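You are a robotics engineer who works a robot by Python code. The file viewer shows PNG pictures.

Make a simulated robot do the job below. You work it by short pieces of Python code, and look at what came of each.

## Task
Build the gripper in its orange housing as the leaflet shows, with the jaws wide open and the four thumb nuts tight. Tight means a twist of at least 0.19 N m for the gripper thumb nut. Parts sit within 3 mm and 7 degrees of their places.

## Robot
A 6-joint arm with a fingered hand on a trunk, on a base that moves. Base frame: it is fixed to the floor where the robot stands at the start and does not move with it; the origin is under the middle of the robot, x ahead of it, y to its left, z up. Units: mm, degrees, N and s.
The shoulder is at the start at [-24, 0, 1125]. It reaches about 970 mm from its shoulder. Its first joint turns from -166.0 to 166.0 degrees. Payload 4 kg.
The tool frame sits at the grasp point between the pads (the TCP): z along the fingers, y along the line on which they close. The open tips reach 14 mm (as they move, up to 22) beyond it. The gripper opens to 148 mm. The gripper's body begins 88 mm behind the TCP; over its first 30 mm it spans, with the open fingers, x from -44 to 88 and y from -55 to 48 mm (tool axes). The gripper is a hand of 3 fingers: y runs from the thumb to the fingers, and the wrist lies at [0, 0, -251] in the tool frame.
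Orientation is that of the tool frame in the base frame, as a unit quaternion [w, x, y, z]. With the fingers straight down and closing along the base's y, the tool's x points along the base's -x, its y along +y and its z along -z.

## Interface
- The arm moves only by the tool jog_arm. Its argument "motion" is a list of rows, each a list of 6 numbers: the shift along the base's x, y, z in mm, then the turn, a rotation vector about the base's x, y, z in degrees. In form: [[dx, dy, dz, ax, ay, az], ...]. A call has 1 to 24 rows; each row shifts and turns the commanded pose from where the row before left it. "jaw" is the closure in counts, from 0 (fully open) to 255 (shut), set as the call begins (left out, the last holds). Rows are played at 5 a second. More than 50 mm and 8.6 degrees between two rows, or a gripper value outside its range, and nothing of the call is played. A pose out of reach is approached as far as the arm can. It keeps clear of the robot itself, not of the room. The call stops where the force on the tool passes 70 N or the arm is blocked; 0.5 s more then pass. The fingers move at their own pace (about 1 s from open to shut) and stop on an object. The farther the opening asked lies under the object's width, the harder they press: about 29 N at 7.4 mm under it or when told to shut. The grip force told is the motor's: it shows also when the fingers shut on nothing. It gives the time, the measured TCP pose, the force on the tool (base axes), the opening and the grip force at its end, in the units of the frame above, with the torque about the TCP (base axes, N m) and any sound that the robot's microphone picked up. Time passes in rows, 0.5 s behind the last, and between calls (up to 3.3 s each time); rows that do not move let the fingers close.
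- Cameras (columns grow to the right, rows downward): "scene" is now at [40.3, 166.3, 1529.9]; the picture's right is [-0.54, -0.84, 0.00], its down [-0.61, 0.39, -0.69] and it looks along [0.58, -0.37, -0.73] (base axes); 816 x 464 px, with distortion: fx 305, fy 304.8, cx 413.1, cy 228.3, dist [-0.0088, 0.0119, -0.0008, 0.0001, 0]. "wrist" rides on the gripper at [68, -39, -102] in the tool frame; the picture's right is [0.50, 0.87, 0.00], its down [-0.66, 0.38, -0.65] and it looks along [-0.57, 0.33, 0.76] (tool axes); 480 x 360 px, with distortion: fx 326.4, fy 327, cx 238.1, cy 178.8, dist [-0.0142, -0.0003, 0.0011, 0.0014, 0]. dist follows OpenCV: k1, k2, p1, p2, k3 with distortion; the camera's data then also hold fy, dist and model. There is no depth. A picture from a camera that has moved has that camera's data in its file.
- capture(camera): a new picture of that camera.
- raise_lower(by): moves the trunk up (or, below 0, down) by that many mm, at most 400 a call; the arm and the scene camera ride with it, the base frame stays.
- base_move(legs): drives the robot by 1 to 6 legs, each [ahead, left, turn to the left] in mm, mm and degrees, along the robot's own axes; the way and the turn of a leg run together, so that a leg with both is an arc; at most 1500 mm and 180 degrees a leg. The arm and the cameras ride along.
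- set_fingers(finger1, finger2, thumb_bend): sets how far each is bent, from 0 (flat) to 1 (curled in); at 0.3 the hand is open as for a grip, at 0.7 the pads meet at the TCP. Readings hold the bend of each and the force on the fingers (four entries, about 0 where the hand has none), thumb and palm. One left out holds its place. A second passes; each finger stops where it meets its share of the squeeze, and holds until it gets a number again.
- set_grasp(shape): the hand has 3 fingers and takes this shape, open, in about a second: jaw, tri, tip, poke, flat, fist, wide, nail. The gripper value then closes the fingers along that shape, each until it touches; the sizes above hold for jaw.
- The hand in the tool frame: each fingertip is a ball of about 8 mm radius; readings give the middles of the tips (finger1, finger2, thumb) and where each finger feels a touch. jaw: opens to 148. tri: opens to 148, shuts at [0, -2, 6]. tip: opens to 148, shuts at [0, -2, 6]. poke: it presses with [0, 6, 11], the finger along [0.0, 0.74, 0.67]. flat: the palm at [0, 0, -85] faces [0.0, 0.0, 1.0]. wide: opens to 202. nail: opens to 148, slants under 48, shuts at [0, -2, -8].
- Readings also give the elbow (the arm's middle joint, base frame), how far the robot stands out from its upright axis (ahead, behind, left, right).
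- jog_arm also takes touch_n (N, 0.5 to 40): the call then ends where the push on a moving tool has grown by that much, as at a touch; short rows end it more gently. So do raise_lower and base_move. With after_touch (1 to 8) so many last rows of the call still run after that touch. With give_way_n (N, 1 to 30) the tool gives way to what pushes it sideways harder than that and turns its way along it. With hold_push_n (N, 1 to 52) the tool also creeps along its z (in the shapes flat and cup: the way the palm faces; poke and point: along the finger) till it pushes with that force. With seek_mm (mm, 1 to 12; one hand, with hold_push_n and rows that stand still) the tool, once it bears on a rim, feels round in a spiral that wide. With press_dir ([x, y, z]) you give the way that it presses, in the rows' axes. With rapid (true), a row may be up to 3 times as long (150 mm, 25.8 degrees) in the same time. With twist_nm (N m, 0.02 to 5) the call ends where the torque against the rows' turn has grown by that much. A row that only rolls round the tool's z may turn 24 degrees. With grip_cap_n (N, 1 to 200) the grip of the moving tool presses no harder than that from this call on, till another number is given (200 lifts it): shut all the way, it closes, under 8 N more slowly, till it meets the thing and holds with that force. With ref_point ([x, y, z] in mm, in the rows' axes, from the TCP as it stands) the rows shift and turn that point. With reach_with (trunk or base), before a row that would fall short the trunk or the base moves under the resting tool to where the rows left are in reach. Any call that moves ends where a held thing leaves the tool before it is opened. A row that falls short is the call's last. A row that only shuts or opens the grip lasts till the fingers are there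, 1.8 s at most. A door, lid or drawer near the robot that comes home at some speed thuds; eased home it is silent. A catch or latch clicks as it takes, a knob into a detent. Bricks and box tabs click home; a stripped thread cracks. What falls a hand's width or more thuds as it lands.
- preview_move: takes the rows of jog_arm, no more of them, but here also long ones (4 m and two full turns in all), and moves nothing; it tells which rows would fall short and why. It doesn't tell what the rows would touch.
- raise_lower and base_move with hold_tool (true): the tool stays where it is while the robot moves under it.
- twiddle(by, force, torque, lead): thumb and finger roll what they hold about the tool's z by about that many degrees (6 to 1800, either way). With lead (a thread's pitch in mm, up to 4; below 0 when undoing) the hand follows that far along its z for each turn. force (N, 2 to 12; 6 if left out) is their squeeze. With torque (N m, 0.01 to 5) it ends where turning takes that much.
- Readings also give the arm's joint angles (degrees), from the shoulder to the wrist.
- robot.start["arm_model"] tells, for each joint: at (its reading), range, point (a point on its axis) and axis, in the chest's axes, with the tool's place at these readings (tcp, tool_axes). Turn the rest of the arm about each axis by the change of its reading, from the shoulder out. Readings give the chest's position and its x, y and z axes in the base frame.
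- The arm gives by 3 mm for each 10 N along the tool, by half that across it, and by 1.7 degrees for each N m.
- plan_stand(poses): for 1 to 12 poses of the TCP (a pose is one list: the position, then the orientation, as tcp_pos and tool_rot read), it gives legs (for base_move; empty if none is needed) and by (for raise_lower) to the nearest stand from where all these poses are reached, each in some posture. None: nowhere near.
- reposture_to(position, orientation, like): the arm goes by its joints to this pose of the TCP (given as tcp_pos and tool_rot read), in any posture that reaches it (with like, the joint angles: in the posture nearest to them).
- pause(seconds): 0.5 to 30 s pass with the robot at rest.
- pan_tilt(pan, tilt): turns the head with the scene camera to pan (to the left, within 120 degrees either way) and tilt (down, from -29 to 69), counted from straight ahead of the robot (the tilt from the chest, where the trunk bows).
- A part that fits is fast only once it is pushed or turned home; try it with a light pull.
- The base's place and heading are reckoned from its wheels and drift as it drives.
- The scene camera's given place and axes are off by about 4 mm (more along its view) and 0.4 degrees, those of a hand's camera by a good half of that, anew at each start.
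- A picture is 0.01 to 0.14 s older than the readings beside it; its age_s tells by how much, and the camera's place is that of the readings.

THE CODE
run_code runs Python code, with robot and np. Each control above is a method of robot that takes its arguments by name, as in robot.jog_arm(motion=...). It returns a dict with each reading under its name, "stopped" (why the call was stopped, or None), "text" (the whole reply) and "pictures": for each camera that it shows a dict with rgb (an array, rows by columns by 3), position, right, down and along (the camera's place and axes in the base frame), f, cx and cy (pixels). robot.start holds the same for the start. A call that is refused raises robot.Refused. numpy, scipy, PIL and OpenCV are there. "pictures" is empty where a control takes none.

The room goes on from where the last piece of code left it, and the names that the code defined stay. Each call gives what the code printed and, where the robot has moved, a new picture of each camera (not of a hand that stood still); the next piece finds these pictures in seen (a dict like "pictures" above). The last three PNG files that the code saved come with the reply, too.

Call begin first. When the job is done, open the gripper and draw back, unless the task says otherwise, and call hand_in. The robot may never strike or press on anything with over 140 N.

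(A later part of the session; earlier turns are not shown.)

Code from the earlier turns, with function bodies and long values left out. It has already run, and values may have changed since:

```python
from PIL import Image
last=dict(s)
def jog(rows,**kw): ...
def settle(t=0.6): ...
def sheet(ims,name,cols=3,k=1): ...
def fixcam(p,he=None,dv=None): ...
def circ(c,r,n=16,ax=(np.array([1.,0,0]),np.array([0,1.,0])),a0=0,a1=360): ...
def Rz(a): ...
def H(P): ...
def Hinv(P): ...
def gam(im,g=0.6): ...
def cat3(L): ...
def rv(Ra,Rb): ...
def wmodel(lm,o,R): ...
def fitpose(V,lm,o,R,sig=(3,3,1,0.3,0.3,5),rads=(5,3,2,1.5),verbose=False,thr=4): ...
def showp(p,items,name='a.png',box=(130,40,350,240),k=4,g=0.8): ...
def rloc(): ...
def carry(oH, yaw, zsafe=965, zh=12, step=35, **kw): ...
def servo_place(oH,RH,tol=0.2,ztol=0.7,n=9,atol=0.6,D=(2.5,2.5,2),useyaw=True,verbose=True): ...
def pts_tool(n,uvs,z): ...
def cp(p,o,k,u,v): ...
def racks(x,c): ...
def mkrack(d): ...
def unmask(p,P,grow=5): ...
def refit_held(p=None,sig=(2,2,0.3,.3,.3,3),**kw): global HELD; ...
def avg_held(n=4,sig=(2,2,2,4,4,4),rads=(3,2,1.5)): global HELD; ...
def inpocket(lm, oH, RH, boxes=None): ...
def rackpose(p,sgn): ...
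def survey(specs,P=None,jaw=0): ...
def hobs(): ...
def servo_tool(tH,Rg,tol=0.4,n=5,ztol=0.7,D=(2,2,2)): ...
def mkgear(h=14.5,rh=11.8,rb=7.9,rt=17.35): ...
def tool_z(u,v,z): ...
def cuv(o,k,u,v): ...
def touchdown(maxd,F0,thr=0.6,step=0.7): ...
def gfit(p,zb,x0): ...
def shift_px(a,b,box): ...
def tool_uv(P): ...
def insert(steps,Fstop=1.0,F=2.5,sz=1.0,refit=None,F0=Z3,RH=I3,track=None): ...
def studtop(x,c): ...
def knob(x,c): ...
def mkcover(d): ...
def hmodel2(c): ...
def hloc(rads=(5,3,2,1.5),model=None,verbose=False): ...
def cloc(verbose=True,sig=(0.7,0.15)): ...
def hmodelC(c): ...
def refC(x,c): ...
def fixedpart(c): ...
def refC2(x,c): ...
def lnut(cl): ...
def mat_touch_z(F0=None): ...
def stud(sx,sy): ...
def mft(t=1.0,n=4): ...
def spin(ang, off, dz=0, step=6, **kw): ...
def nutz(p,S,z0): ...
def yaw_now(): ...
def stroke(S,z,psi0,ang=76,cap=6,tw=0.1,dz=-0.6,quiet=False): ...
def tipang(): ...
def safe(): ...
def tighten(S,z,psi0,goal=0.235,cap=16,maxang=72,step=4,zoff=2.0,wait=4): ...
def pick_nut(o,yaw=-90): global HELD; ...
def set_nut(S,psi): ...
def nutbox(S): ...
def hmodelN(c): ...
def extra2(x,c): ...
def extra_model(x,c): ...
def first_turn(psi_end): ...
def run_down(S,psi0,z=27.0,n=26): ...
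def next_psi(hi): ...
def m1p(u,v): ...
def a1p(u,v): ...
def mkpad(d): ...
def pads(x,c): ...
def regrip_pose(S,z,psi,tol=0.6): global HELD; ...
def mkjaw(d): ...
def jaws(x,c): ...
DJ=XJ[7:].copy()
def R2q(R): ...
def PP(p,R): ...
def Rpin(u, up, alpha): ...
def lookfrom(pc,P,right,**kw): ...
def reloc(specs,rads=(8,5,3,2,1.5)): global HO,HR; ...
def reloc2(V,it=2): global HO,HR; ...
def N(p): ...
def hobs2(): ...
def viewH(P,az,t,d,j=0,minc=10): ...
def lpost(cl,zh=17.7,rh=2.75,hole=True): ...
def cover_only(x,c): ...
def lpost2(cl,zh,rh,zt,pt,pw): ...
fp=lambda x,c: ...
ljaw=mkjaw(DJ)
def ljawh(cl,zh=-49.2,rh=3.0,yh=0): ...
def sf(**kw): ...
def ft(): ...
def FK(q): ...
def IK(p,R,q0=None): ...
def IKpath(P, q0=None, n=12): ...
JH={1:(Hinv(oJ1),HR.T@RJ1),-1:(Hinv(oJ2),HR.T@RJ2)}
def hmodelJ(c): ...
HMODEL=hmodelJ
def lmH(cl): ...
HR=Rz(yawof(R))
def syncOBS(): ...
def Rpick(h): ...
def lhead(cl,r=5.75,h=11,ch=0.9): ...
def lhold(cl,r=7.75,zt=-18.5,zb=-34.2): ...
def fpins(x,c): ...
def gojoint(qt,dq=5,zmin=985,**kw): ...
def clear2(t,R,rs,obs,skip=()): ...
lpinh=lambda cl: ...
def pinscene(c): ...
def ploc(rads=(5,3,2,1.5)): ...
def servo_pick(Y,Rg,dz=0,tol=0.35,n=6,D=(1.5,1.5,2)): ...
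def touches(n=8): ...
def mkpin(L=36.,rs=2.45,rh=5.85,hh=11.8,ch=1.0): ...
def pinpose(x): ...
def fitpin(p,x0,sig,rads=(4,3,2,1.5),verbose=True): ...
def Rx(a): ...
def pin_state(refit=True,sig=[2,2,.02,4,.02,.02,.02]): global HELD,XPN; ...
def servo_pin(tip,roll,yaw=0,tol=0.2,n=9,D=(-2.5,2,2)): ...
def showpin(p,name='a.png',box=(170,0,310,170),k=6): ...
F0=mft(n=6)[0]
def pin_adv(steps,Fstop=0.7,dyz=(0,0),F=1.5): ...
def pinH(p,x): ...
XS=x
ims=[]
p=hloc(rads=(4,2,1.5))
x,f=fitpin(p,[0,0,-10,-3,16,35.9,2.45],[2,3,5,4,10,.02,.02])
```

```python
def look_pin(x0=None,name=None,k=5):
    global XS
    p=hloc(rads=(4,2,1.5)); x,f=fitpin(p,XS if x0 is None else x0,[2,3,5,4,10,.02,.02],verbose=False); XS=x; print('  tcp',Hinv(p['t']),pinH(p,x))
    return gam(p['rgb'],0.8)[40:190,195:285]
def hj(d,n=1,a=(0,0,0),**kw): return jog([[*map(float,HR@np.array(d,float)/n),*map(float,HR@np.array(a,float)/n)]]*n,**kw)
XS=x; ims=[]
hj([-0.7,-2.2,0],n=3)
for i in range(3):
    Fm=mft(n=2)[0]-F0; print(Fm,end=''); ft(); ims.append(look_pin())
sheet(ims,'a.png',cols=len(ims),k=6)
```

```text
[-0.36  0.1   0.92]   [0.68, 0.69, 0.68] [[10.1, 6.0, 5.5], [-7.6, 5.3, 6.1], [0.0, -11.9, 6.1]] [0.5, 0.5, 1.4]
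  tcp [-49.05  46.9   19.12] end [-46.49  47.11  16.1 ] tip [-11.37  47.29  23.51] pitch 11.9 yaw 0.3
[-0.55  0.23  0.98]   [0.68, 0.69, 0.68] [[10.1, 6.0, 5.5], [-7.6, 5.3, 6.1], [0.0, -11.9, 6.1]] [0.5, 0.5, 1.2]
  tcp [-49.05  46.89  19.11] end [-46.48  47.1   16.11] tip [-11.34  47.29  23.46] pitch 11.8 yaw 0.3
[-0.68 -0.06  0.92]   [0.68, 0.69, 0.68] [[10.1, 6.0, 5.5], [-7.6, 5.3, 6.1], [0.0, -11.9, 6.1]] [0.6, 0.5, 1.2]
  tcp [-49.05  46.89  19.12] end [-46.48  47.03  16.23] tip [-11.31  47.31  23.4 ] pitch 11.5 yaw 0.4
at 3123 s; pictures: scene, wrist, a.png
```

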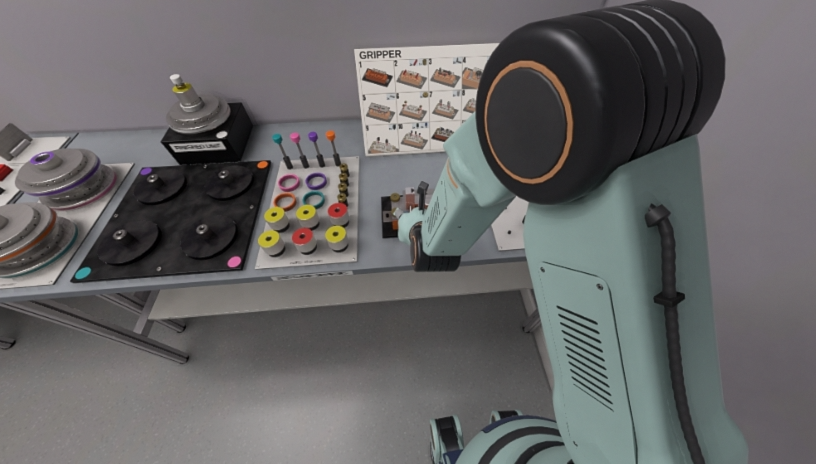

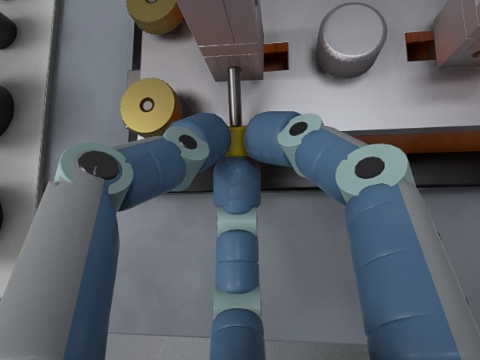

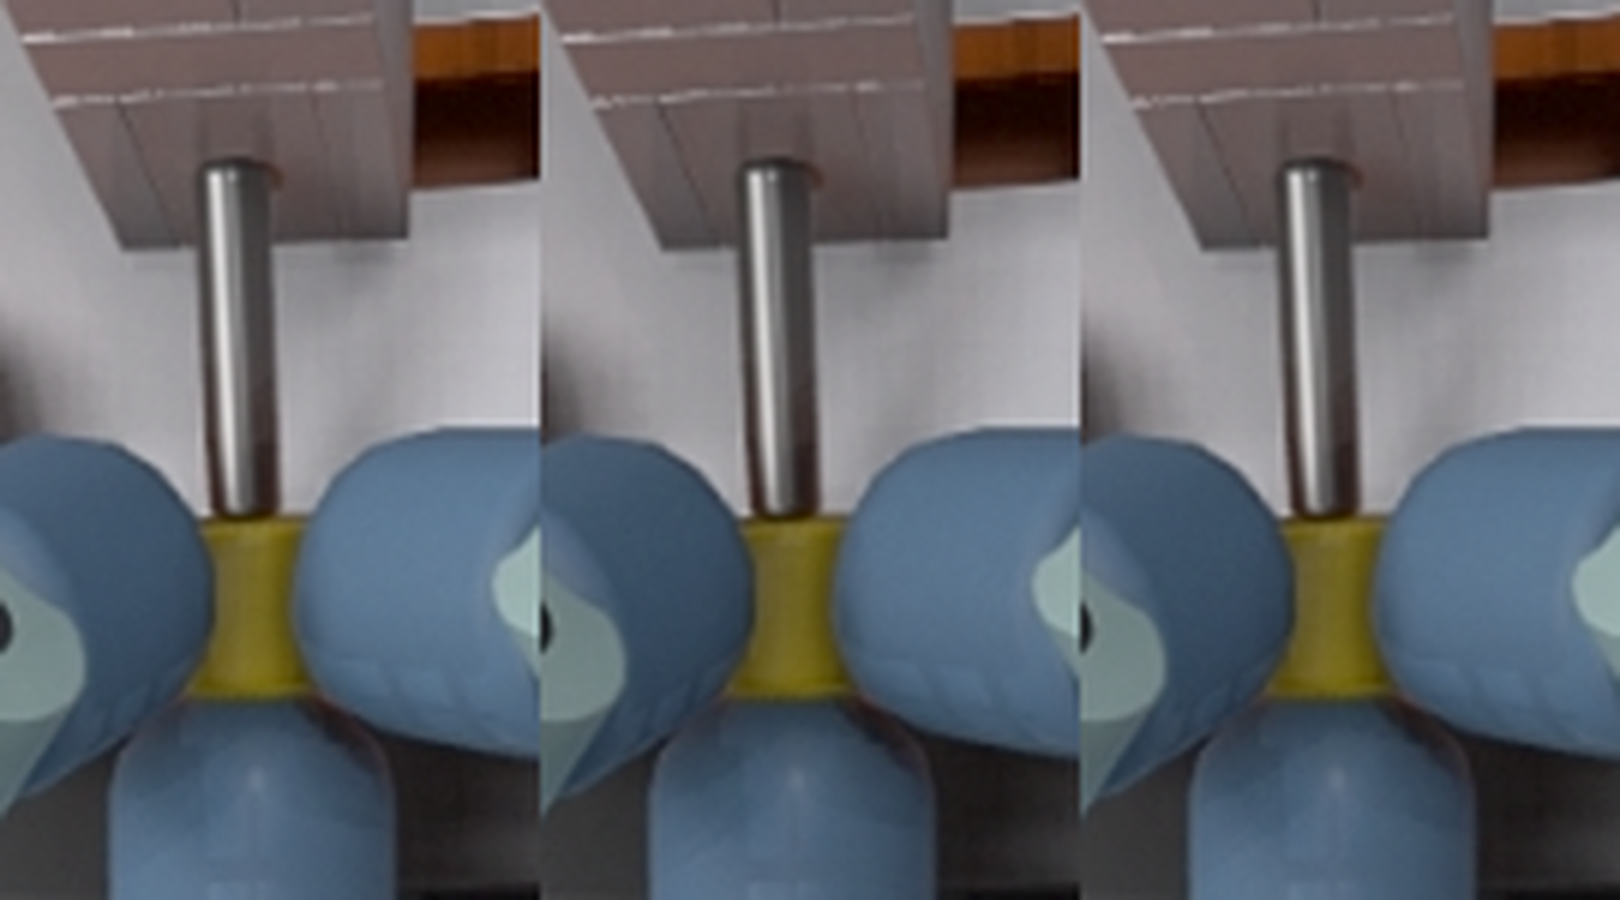

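```python
def hrot(a,P,d=(0,0,0),n=2,**kw):
    p=hloc(rads=(4,2,1.5)); ref=H(P)-p['t']
    return jog([[*map(float,HR@np.array(d,float)/n),*map(float,HR@np.array(a,float)/n)]]*n,ref_point=[float(v) for v in ref],**kw)
ims=[]
for i in range(3):
    hrot([0,2.2,0],[-37,47.2,13],d=(0.15,-0.1,0))
    Fm=mft(n=3)[0]-F0; print(Fm,end=''); ft(); ims.append(look_pin())
    if np.linalg.norm(Fm)>2.5: break
sheet(ims,'a.png',cols=len(ims),k=6)
```

```text
[-1.1   0.19  0.99]   [0.68, 0.69, 0.68] [[10.1, 6.0, 5.5], [-7.6, 5.3, 6.1], [0.0, -11.9, 6.1]] [0.7, 0.7, 1.5]
  tcp [-48.19  46.11  19.44] end [-45.37  46.57  14.2 ] tip [-9.78 47.   18.85] pitch 7.4 yaw 0.7
[-0.27  0.1   0.71]   [0.68, 0.69, 0.67] [[10.8, 5.9, 6.7], [-9.0, 4.7, 5.7], [0.0, -11.9, 6.1]] [0.9, 0.0, 1.3]
  tcp [-47.97  46.04  19.54] end [-45.58  46.24  15.54] tip [-9.79 47.4  18.01] pitch 3.9 yaw 1.9
[-0.95  0.24  0.83]   [0.68, 0.69, 0.67] [[10.7, 5.3, 5.2], [-9.0, 4.7, 5.7], [0.0, -11.9, 6.1]] [1.1, 0.1, 1.5]
  tcp [-47.37  46.18  19.75] end [-45.48  46.17  16.53] tip [-9.62 47.61 16.95] pitch 0.7 yaw 2.3
at 3130 s; pictures: scene, wrist, a.png
```

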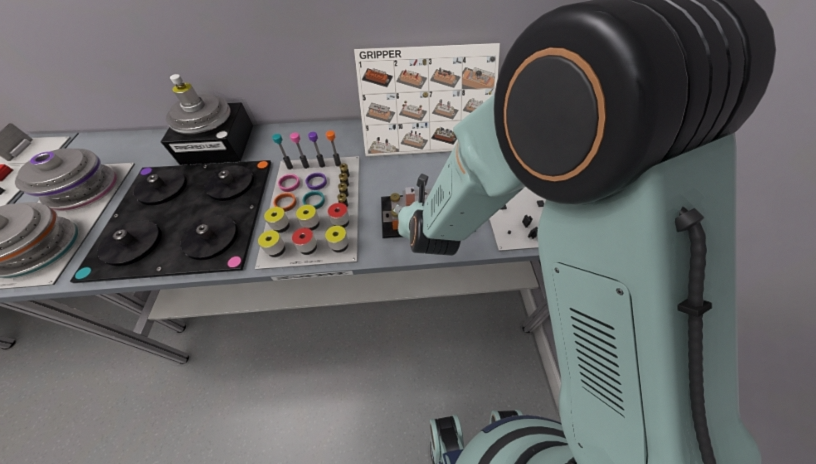

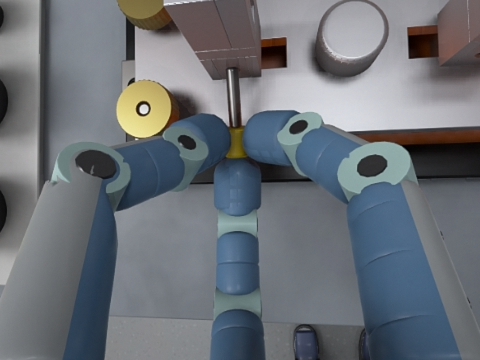

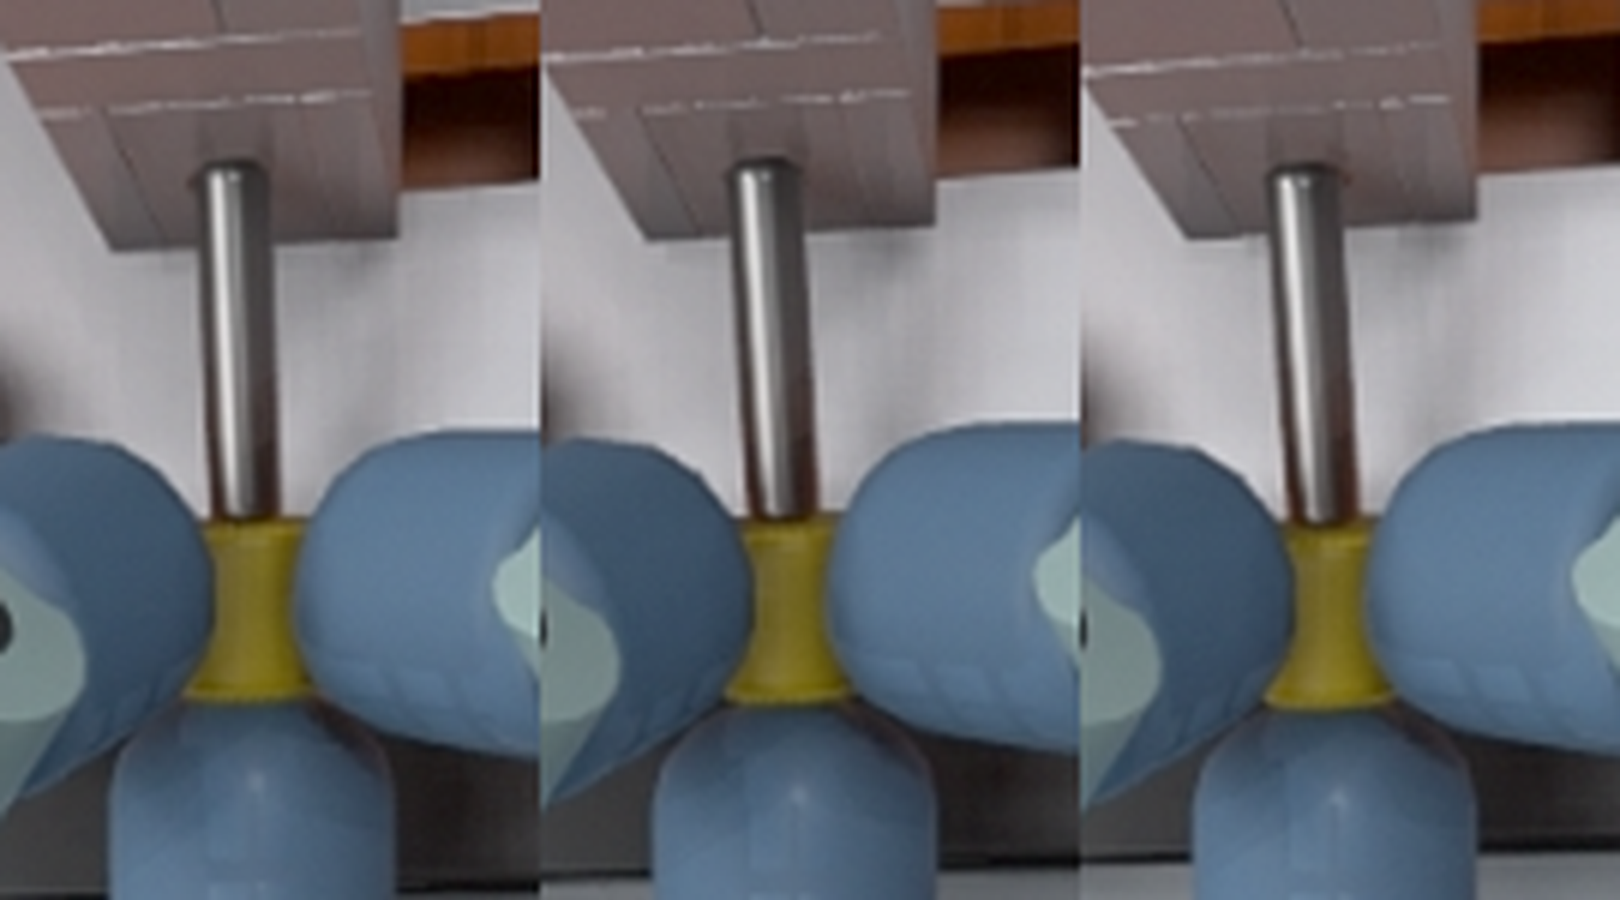

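```python
ims=[]
for i in range(4):
    hj([1.0,0.15,0.25])
    Fm=mft(n=3)[0]-F0; print(Fm,end=''); ft(); ims.append(look_pin())
    if np.linalg.norm(Fm)>2.5: break
sheet(ims,'a.png',cols=len(ims),k=5)
```

```text
[-1.38  0.25  0.64]   [0.68, 0.69, 0.67] [[10.7, 5.3, 5.2], [-9.0, 4.7, 5.7], [-0.5, -11.7, 4.6]] [1.0, 0.3, 1.4]
  tcp [-46.84  46.13  20.11] end [-45.29  46.08  16.99] tip [-9.43 47.59 16.89] pitch -0.2 yaw 2.4
[-2.06  0.48  1.33]   [0.68, 0.69, 0.67] [[10.1, 5.4, 4.9], [-9.1, 5.7, 6.5], [-0.5, -11.7, 4.6]] [1.2, 0.6, 2.0]
  tcp [-46.24  46.    20.05] end [-45.21  46.07  16.37] tip [-9.35 47.68 16.5 ] pitch 0.2 yaw 2.6
[-2.74  0.06  1.59]   [0.67, 0.68, 0.68] [[11.5, 6.5, 6.2], [-8.3, 6.3, 5.8], [0.3, -12.7, 5.3]] [1.1, 1.9, 2.6]
  tcp [-45.66  46.9   19.25] end [-44.89  46.62  15.16] tip [-9.02 47.8  15.74] pitch 0.9 yaw 1.9
at 3136 s; pictures: scene, wrist, a.png
```

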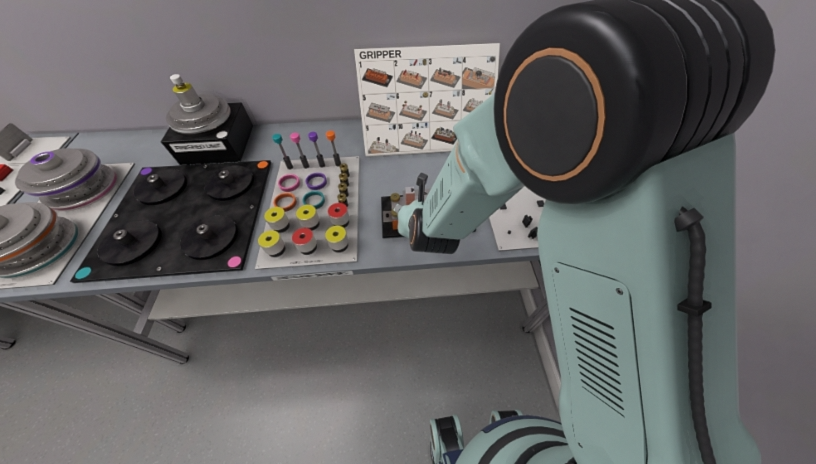

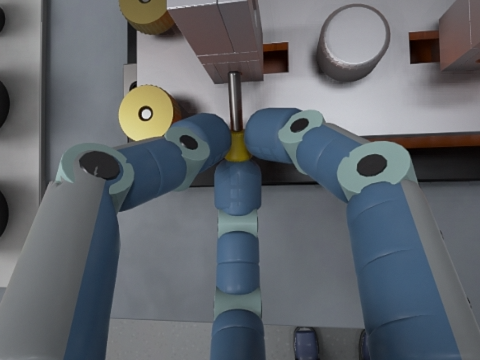

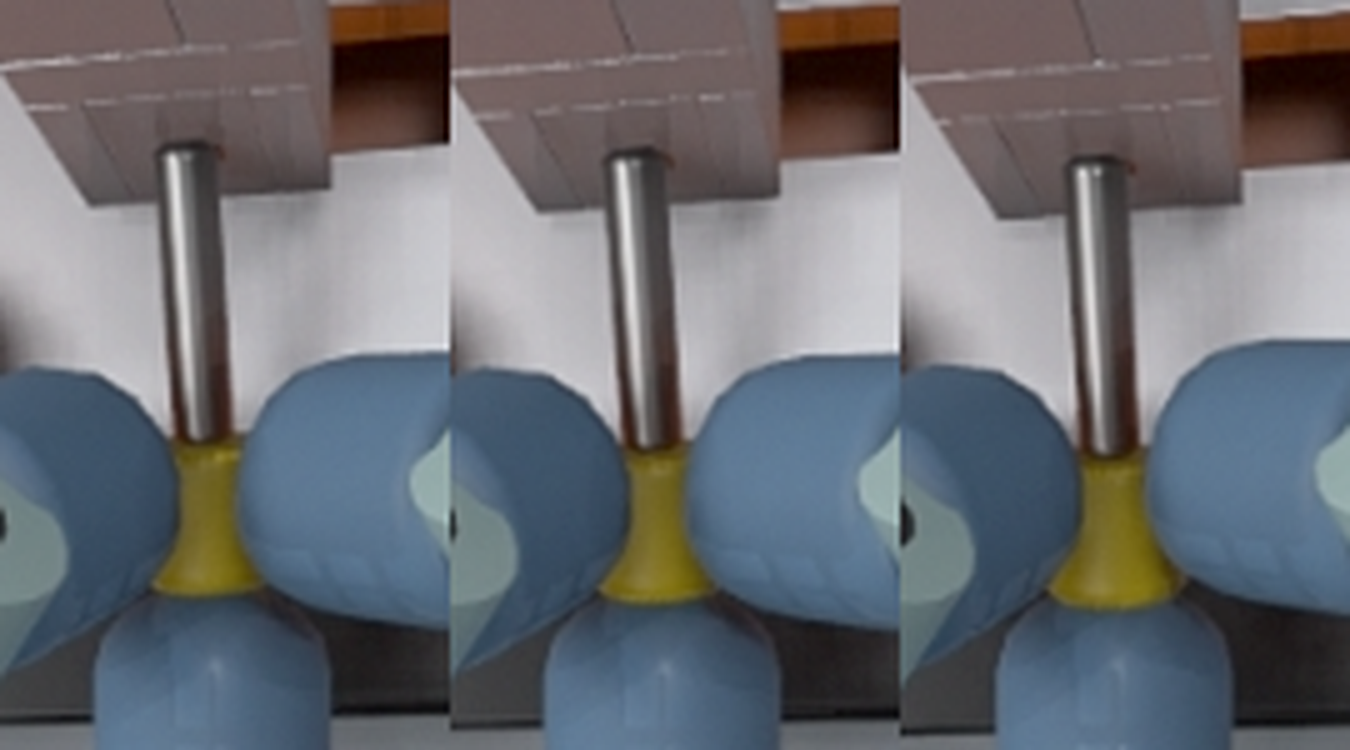

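```python
def look2(k=None):
    p=hloc(rads=(4,2,1.5)); B=Hinv(np.array(last['fingertips'])@p['R'].T+p['t']); print('  tcp',Hinv(p['t']),'top balls',(B[0]+B[2])/2,'sep',round(float(np.linalg.norm(B[0]-B[2])),1),'f2',B[1])
    global pl; pl=p
    return gam(p['rgb'],0.8)[45:195,195:285]
ims=[]
sf(finger2=0.675); Fm=mft(n=2)[0]-F0; print(Fm,end=''); ft(); ims.append(look2())
for i in range(4):
    hj([1.0,0.0,0.45])
    Fm=mft(n=2)[0]-F0; print(Fm,end=''); ft(); ims.append(look2())
    if np.linalg.norm(Fm)>5: break
sheet(ims,'a.png',cols=len(ims),k=4)
```

```text
[-0.9  -0.26  1.07]   [0.67, 0.67, 0.67] [[10.8, 5.6, 6.0], [-11.2, 7.2, 6.1], [0.5, -12.0, 5.4]] [1.0, 0.6, 1.6]
  tcp [-44.65  46.73  19.74] top balls [-36.03  46.45  20.2 ] sep 20.4 f2 [-49.87  48.14   6.13]
[-1.69  0.36  0.67]   [0.68, 0.67, 0.67] [[10.8, 5.6, 6.0], [-11.2, 7.2, 6.1], [0.5, -12.0, 5.4]] [1.0, 1.1, 1.6]
  tcp [-44.17  46.79  19.82] top balls [-35.55  46.49  20.31] sep 20.4 f2 [-49.33  48.2    6.19]
[-3.07  0.66  1.33]   [0.68, 0.67, 0.68] [[9.7, 7.0, 6.0], [-11.2, 6.9, 5.7], [0.3, -11.5, 6.5]] [1.5, 2.0, 1.7]
  tcp [-42.91  46.47  21.26] top balls [-34.66  45.87  20.39] sep 20.8 f2 [-48.53  48.08   8.17]
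[-3.49  0.54  1.22]   [0.68, 0.66, 0.69] [[11.5, 4.6, 6.1], [-12.1, 7.8, 6.1], [0.4, -12.0, 6.5]] [1.2, 2.4, 2.3]
  tcp [-42.02  46.23  21.93] top balls [-32.6   46.24  22.17] sep 20.0 f2 [-48.29  47.74   7.69]
[-3.4   0.6   0.99]   [0.68, 0.66, 0.69] [[11.5, 4.6, 6.1], [-12.1, 7.8, 6.1], [0.4, -12.0, 6.5]] [1.2, 2.4, 2.3]
  tcp [-42.02  46.21  21.98] top balls [-32.6   46.23  22.21] sep 20.0 f2 [-48.3   47.72   7.74]
at 3144 s; pictures: scene, wrist, a.png
```

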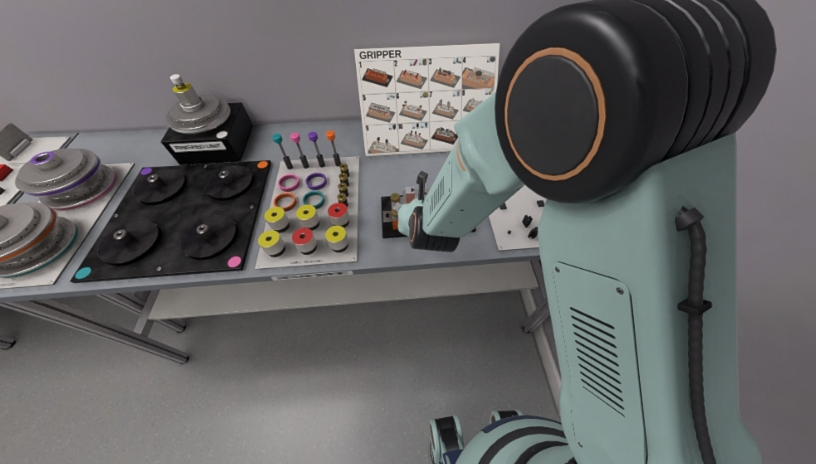

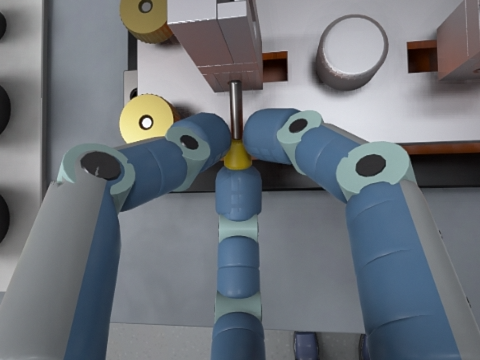

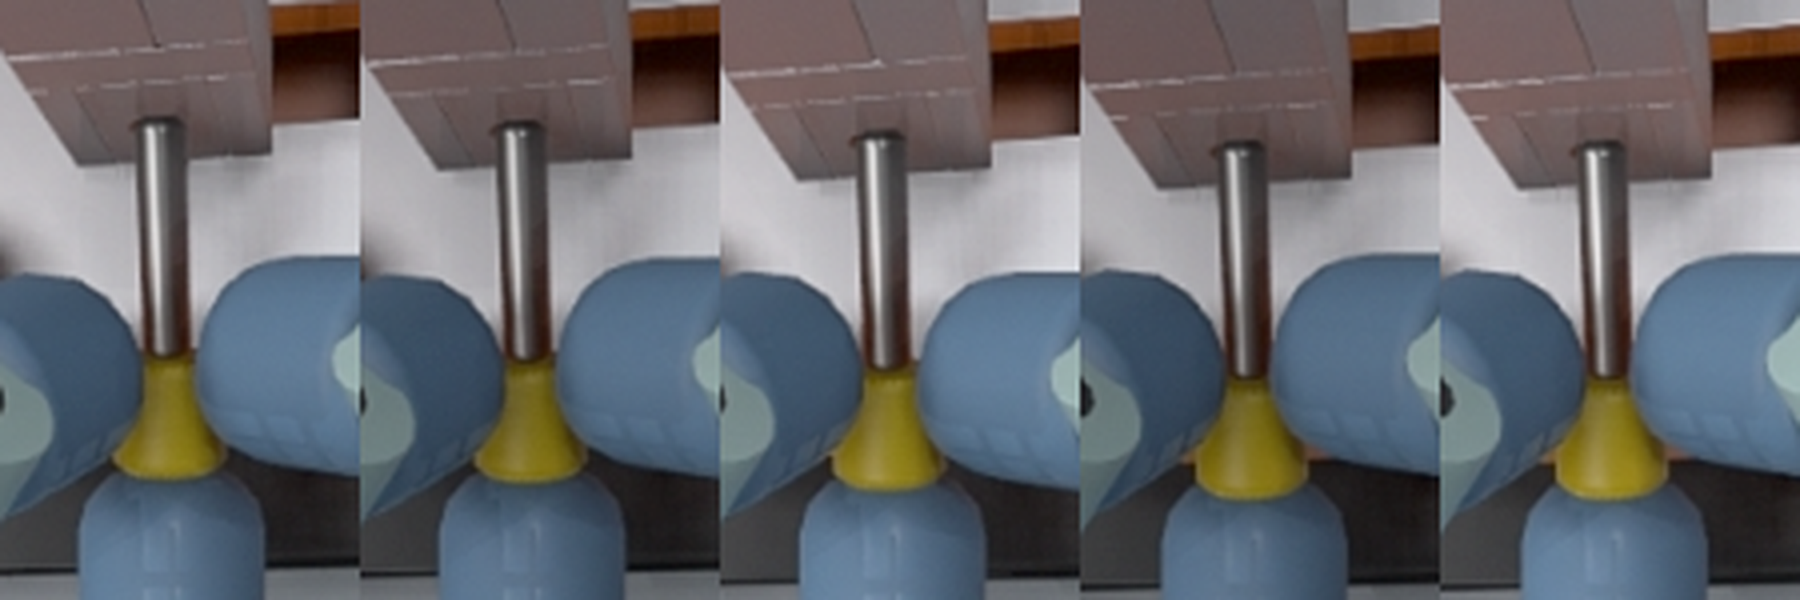

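```python
p=hloc(rads=(4,2,1.5)); q=dict(p); q['mask']=p['mask2']
oj,Rj=fitpose(q,ljaw,H(JH[1][0]),HR@JH[1][1],sig=(1,1,.05,1.5,1.5,2),rads=(3,2,1.5),verbose=True); print(Hinv(oj),rv(HR.T@Rj,Rz(180)))
hc=Hinv(oj+Rj@[DJ[0],0,-48.95]); print('hole',hc,'cam',Hinv(fixcam(p,dv=p['dv'])[0]))
hf=lambda c: cat3([(lambda m:(H(m[0]),m[1]@HR.T))(circ(hc,2.8,16,ax=(np.array([0,1.,0]),np.array([0,0,1.]))))])
q['mask']=np.zeros_like(p['mask'])
ims=[rloc()['rgb'].astype(float) for i in range(6)]; avg=np.mean(ims,0).astype(np.uint8); q['rgb']=avg
a=showp(q,[hf,wmodel(ljaw,oj,Rj)],None,box=(215,62,257,104),k=20,g=0.8); b=np.array(Image.fromarray(gam(avg,0.8)[62:104,215:257]).resize((840,840),Image.BICUBIC))
sheet([a,b],'a.png',cols=2)
tt=touches(6); print(last['touch'])
```

```text
med|res| [0.19] n [60]
[ 2.1  46.66 68.06] [0.02 0.84 0.31]
hole [-9.47 46.61 19.27] cam [-54.21  26.94 151.01]
[[6.1, 2.1, 7.8], [-6.6, 5.1, 9.2], [-0.3, -6.2, 9.2]]
at 3147 s; pictures: scene, wrist, a.png
```

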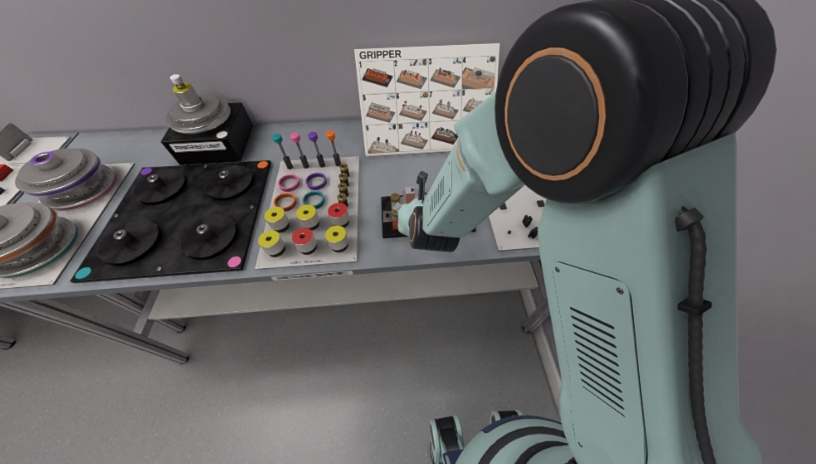

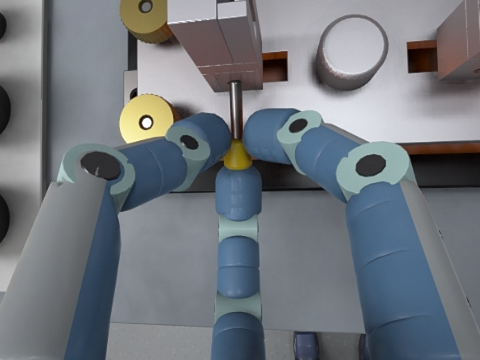

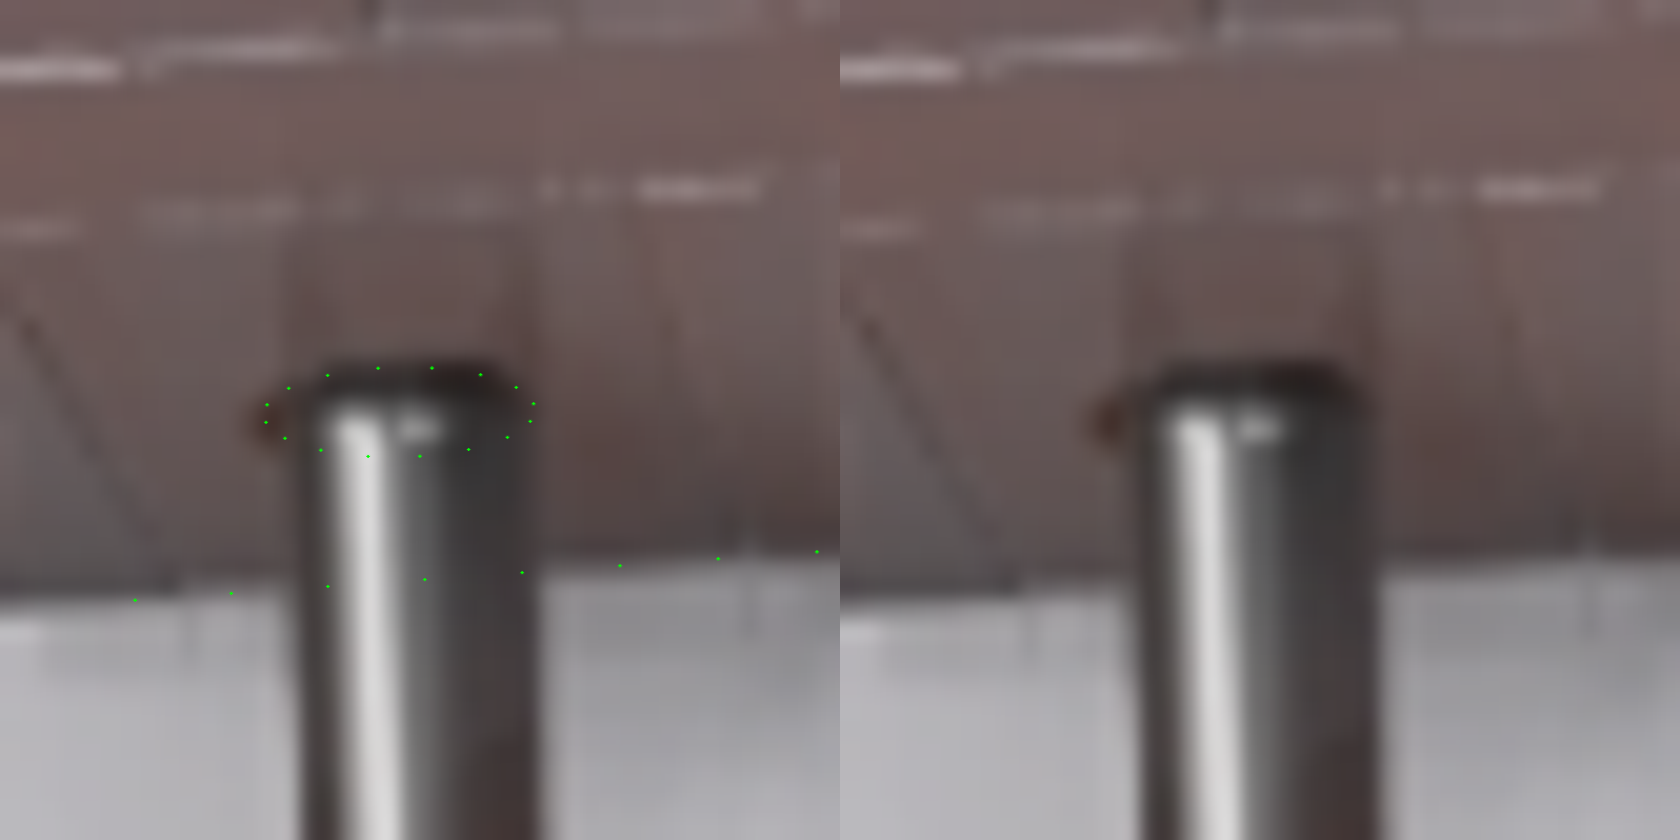

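```python
ims=[]
sf(finger1=0.695,thumb_bend=0.695); Fm=mft(n=2)[0]-F0; print(Fm,end=''); ft(); ims.append(look2())
for i in range(3):
    hj([-1.2,0.1,0.0])
    Fm=mft(n=3)[0]-F0; print(Fm,end=''); ft(); ims.append(look2())
    if Fm[0]>-0.2: break
sheet(ims,'a.png',cols=len(ims),k=5)
```

```text
[-3.73  0.3   1.98]   [0.67, 0.66, 0.7] [[10.4, 7.0, 6.5], [-13.1, 8.8, 5.7], [-0.6, -11.3, 6.8]] [1.7, 2.5, 3.4]
  tcp [-41.54  46.89  22.7 ] top balls [-33.11  46.3   21.44] sep 21.4 f2 [-49.05  48.1    7.74]
[-1.45  0.37  2.28]   [0.67, 0.66, 0.7] [[10.8, 7.3, 7.3], [-12.8, 8.8, 6.0], [-0.6, -11.3, 6.8]] [1.8, 1.5, 3.7]
  tcp [-42.39  47.07  21.37] top balls [-33.59  46.26  20.08] sep 21.8 f2 [-49.14  48.14   6.19]
[-0.47 -0.12  0.85]   [0.67, 0.67, 0.68] [[10.9, 6.1, 7.3], [-11.9, 7.3, 5.6], [-0.2, -11.6, 6.1]] [1.6, 1.3, 2.1]
  tcp [-43.12  46.78  21.48] top balls [-34.15  46.41  20.76] sep 20.9 f2 [-49.3   48.47   7.87]
[-0.74 -0.09  1.89]   [0.68, 0.67, 0.69] [[9.8, 6.2, 7.2], [-11.9, 7.3, 5.6], [0.5, -9.5, 6.4]] [1.6, 0.6, 2.3]
  tcp [-44.49  46.82  22.16] top balls [-35.99  45.69  20.75] sep 18.3 f2 [-50.68  48.51   8.56]
at 3155 s; pictures: scene, wrist, a.png
```

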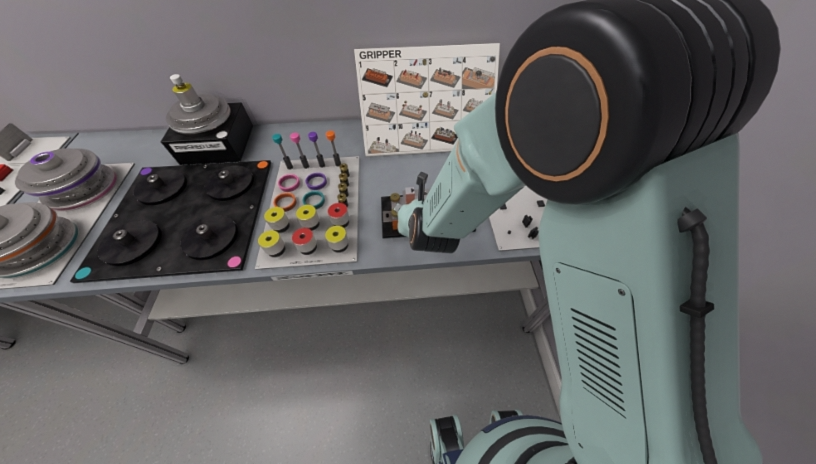

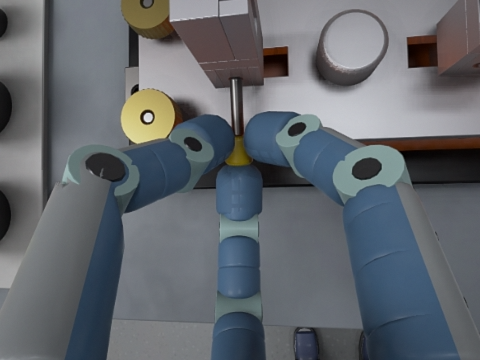

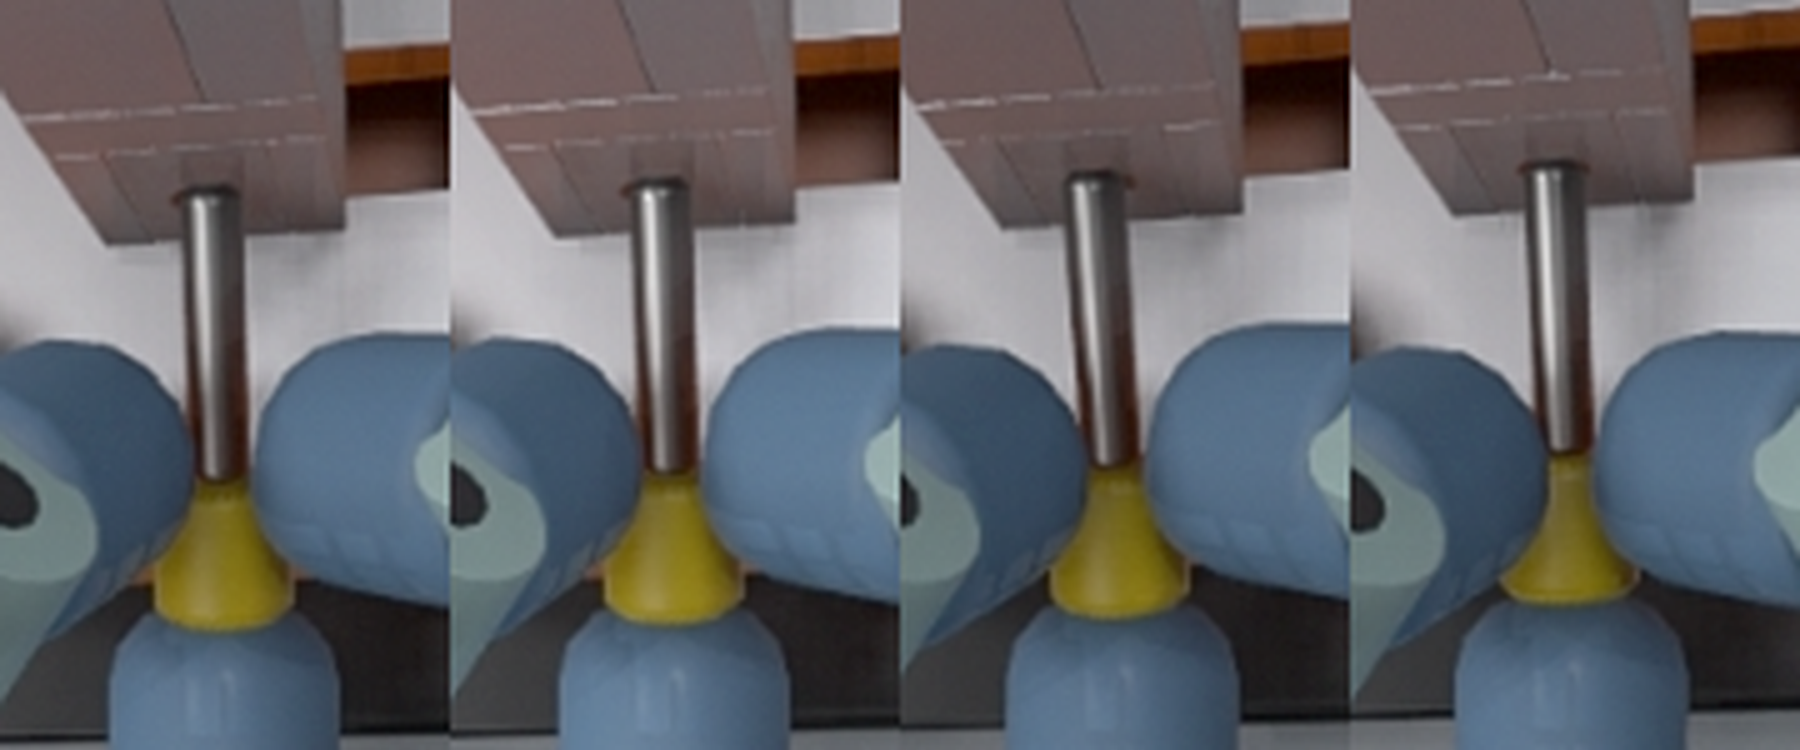

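```python
ims=[look2()]
for b in(0.67,0.655):
    sf(finger1=b,thumb_bend=b); Fm=mft(n=2)[0]-F0; print(Fm,end=''); ft(); ims.append(look2())
sf(finger1=0.64,thumb_bend=0.645); Fm=mft(n=2)[0]-F0; print(Fm,end=''); ft(); ims.append(look2())
sheet(ims,'a.png',cols=len(ims),k=5); print(last['touch'])
```

```text
tcp [-44.49  46.78  22.19] top balls [-36.    45.66  20.76] sep 18.3 f2 [-50.7   48.48   8.59]
[-0.41 -0.06 -0.01]   [0.68, 0.66, 0.67] [[9.5, 5.6, 6.0], [-11.9, 7.3, 5.6], [-0.1, -13.7, 5.6]] [0.1, 0.3, 0.1]
  tcp [-44.26  46.81  21.72] top balls [-35.82  47.79  21.88] sep 21.6 f2 [-50.48  48.5    8.13]
[-0.45 -0.04  0.21]   [0.65, 0.66, 0.66] [[14.8, 9.5, 5.5], [-11.9, 7.3, 5.6], [0.1, -17.1, 6.2]] [0.0, 0.4, 0.0]
  tcp [-44.3   46.81  21.69] top balls [-34.23  45.97  23.13] sep 30.4 f2 [-50.52  48.49   8.1 ]
[-0.42  0.1   0.02]   [0.64, 0.66, 0.65] [[16.2, 10.0, 5.9], [-11.9, 7.3, 5.6], [-0.2, -19.2, 5.7]] [0.0, 0.3, 0.0]
  tcp [-44.29  46.8   21.73] top balls [-33.61  46.27  23.85] sep 33.5 f2 [-50.52  48.48   8.15]
[None, [-6.9, 3.9, 10.1], None]
at 3161 s; pictures: scene, wrist, a.png
```

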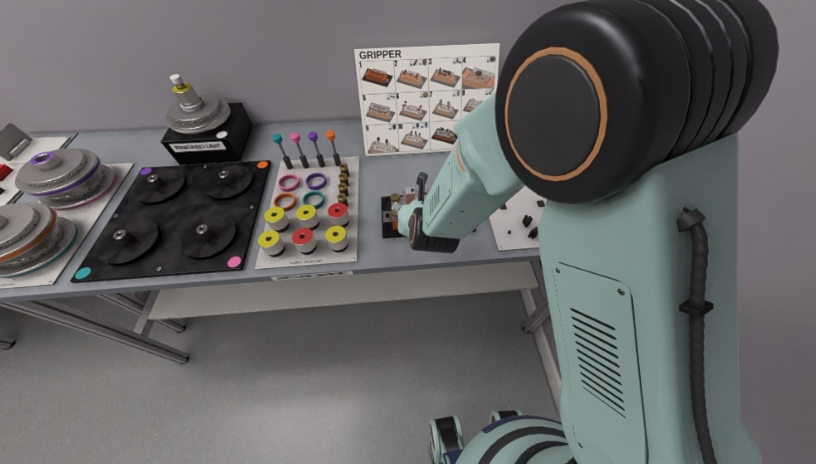

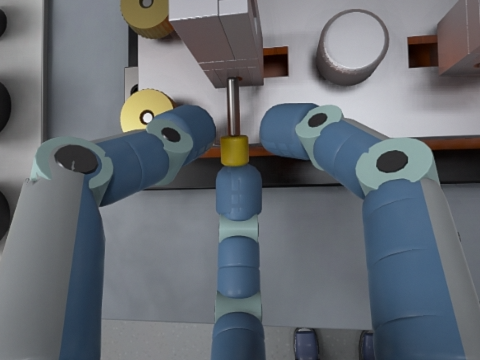

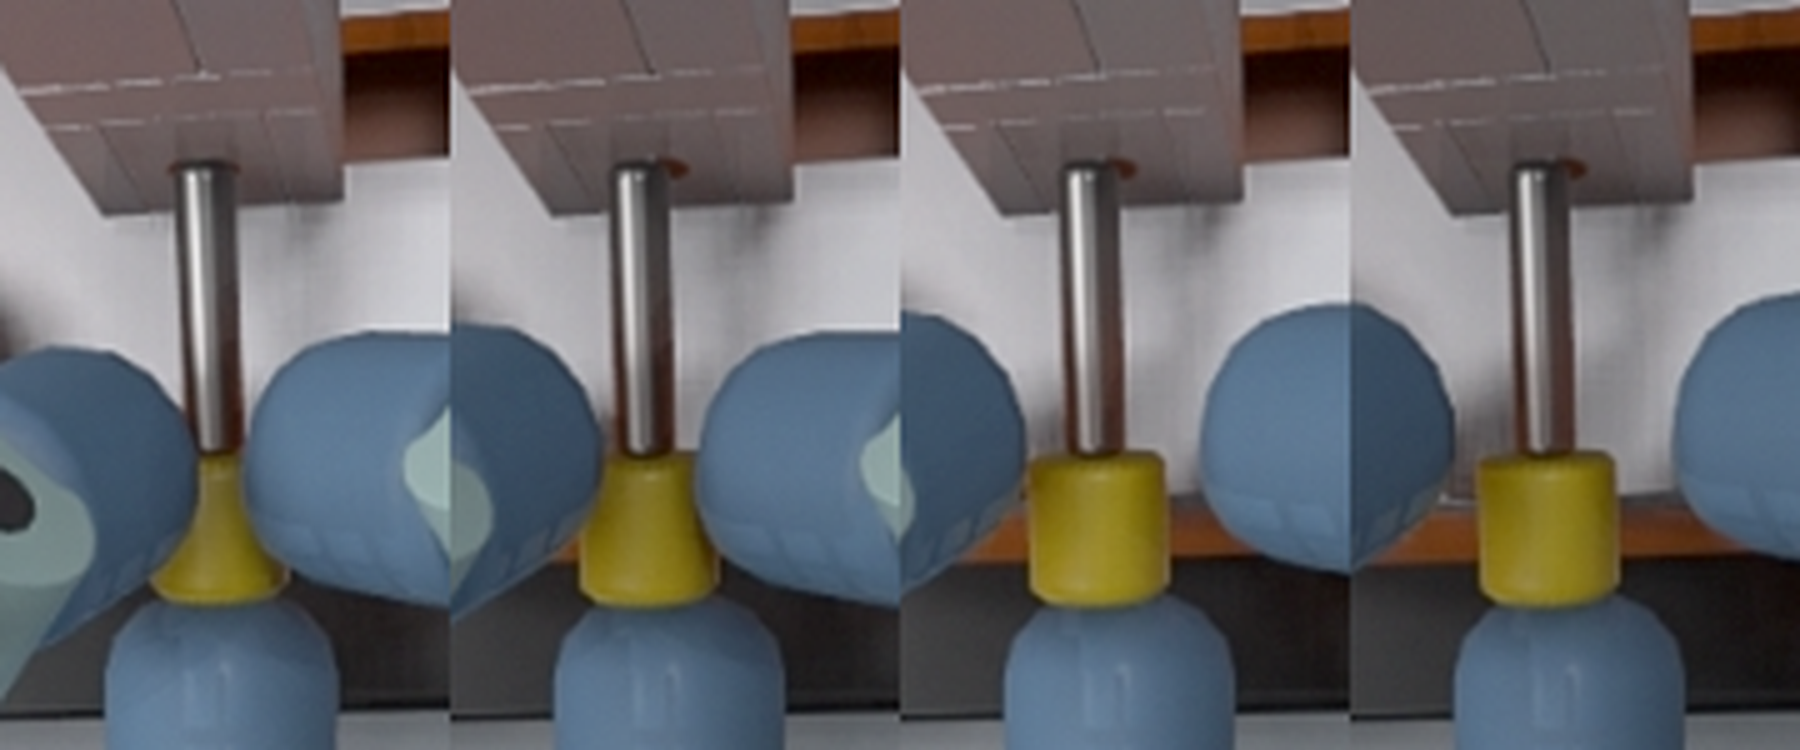

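```python
ims=[]
for b in(0.66,0.65,0.635):
    sf(finger2=b); Fm=mft(n=2)[0]-F0; print(Fm,end=''); ft(); ims.append(look2())
settle(2); ims.append(look2())
sheet(ims,'a.png',cols=len(ims),k=5)
```

```text
[ 0.03 -0.01  0.13]   [0.64, 0.66, 0.65] [[16.2, 10.0, 5.9], [-13.4, 7.8, 5.9], [-0.2, -19.2, 5.7]] [0.0, 0.0, 0.0]
  tcp [-44.15  46.81  21.65] top balls [-33.47  46.28  23.76] sep 33.5 f2 [-51.3   49.01   6.84]
[ 0.1  -0.    0.29]   [0.64, 0.65, 0.65] [[16.2, 10.0, 5.9], [-14.6, 9.6, 5.9], [-0.2, -19.2, 5.7]] [0.1, 0.0, 0.0]
  tcp [-44.14  46.8   21.67] top balls [-33.46  46.27  23.78] sep 33.5 f2 [-52.72  48.27   5.41]
[-0.16  0.19  0.19]   [0.64, 0.63, 0.65] [[16.2, 10.0, 5.9], [-18.1, 10.5, 6.0], [-0.2, -19.2, 5.7]] [0.0, 0.0, 0.0]
  tcp [-44.15  46.82  21.66] top balls [-33.47  46.29  23.77] sep 33.5 f2 [-55.16  49.65   3.09]
  tcp [-44.15  46.81  21.65] top balls [-33.47  46.28  23.76] sep 33.5 f2 [-55.16  49.64   3.08]
at 3169 s; pictures: scene, wrist, a.png
```

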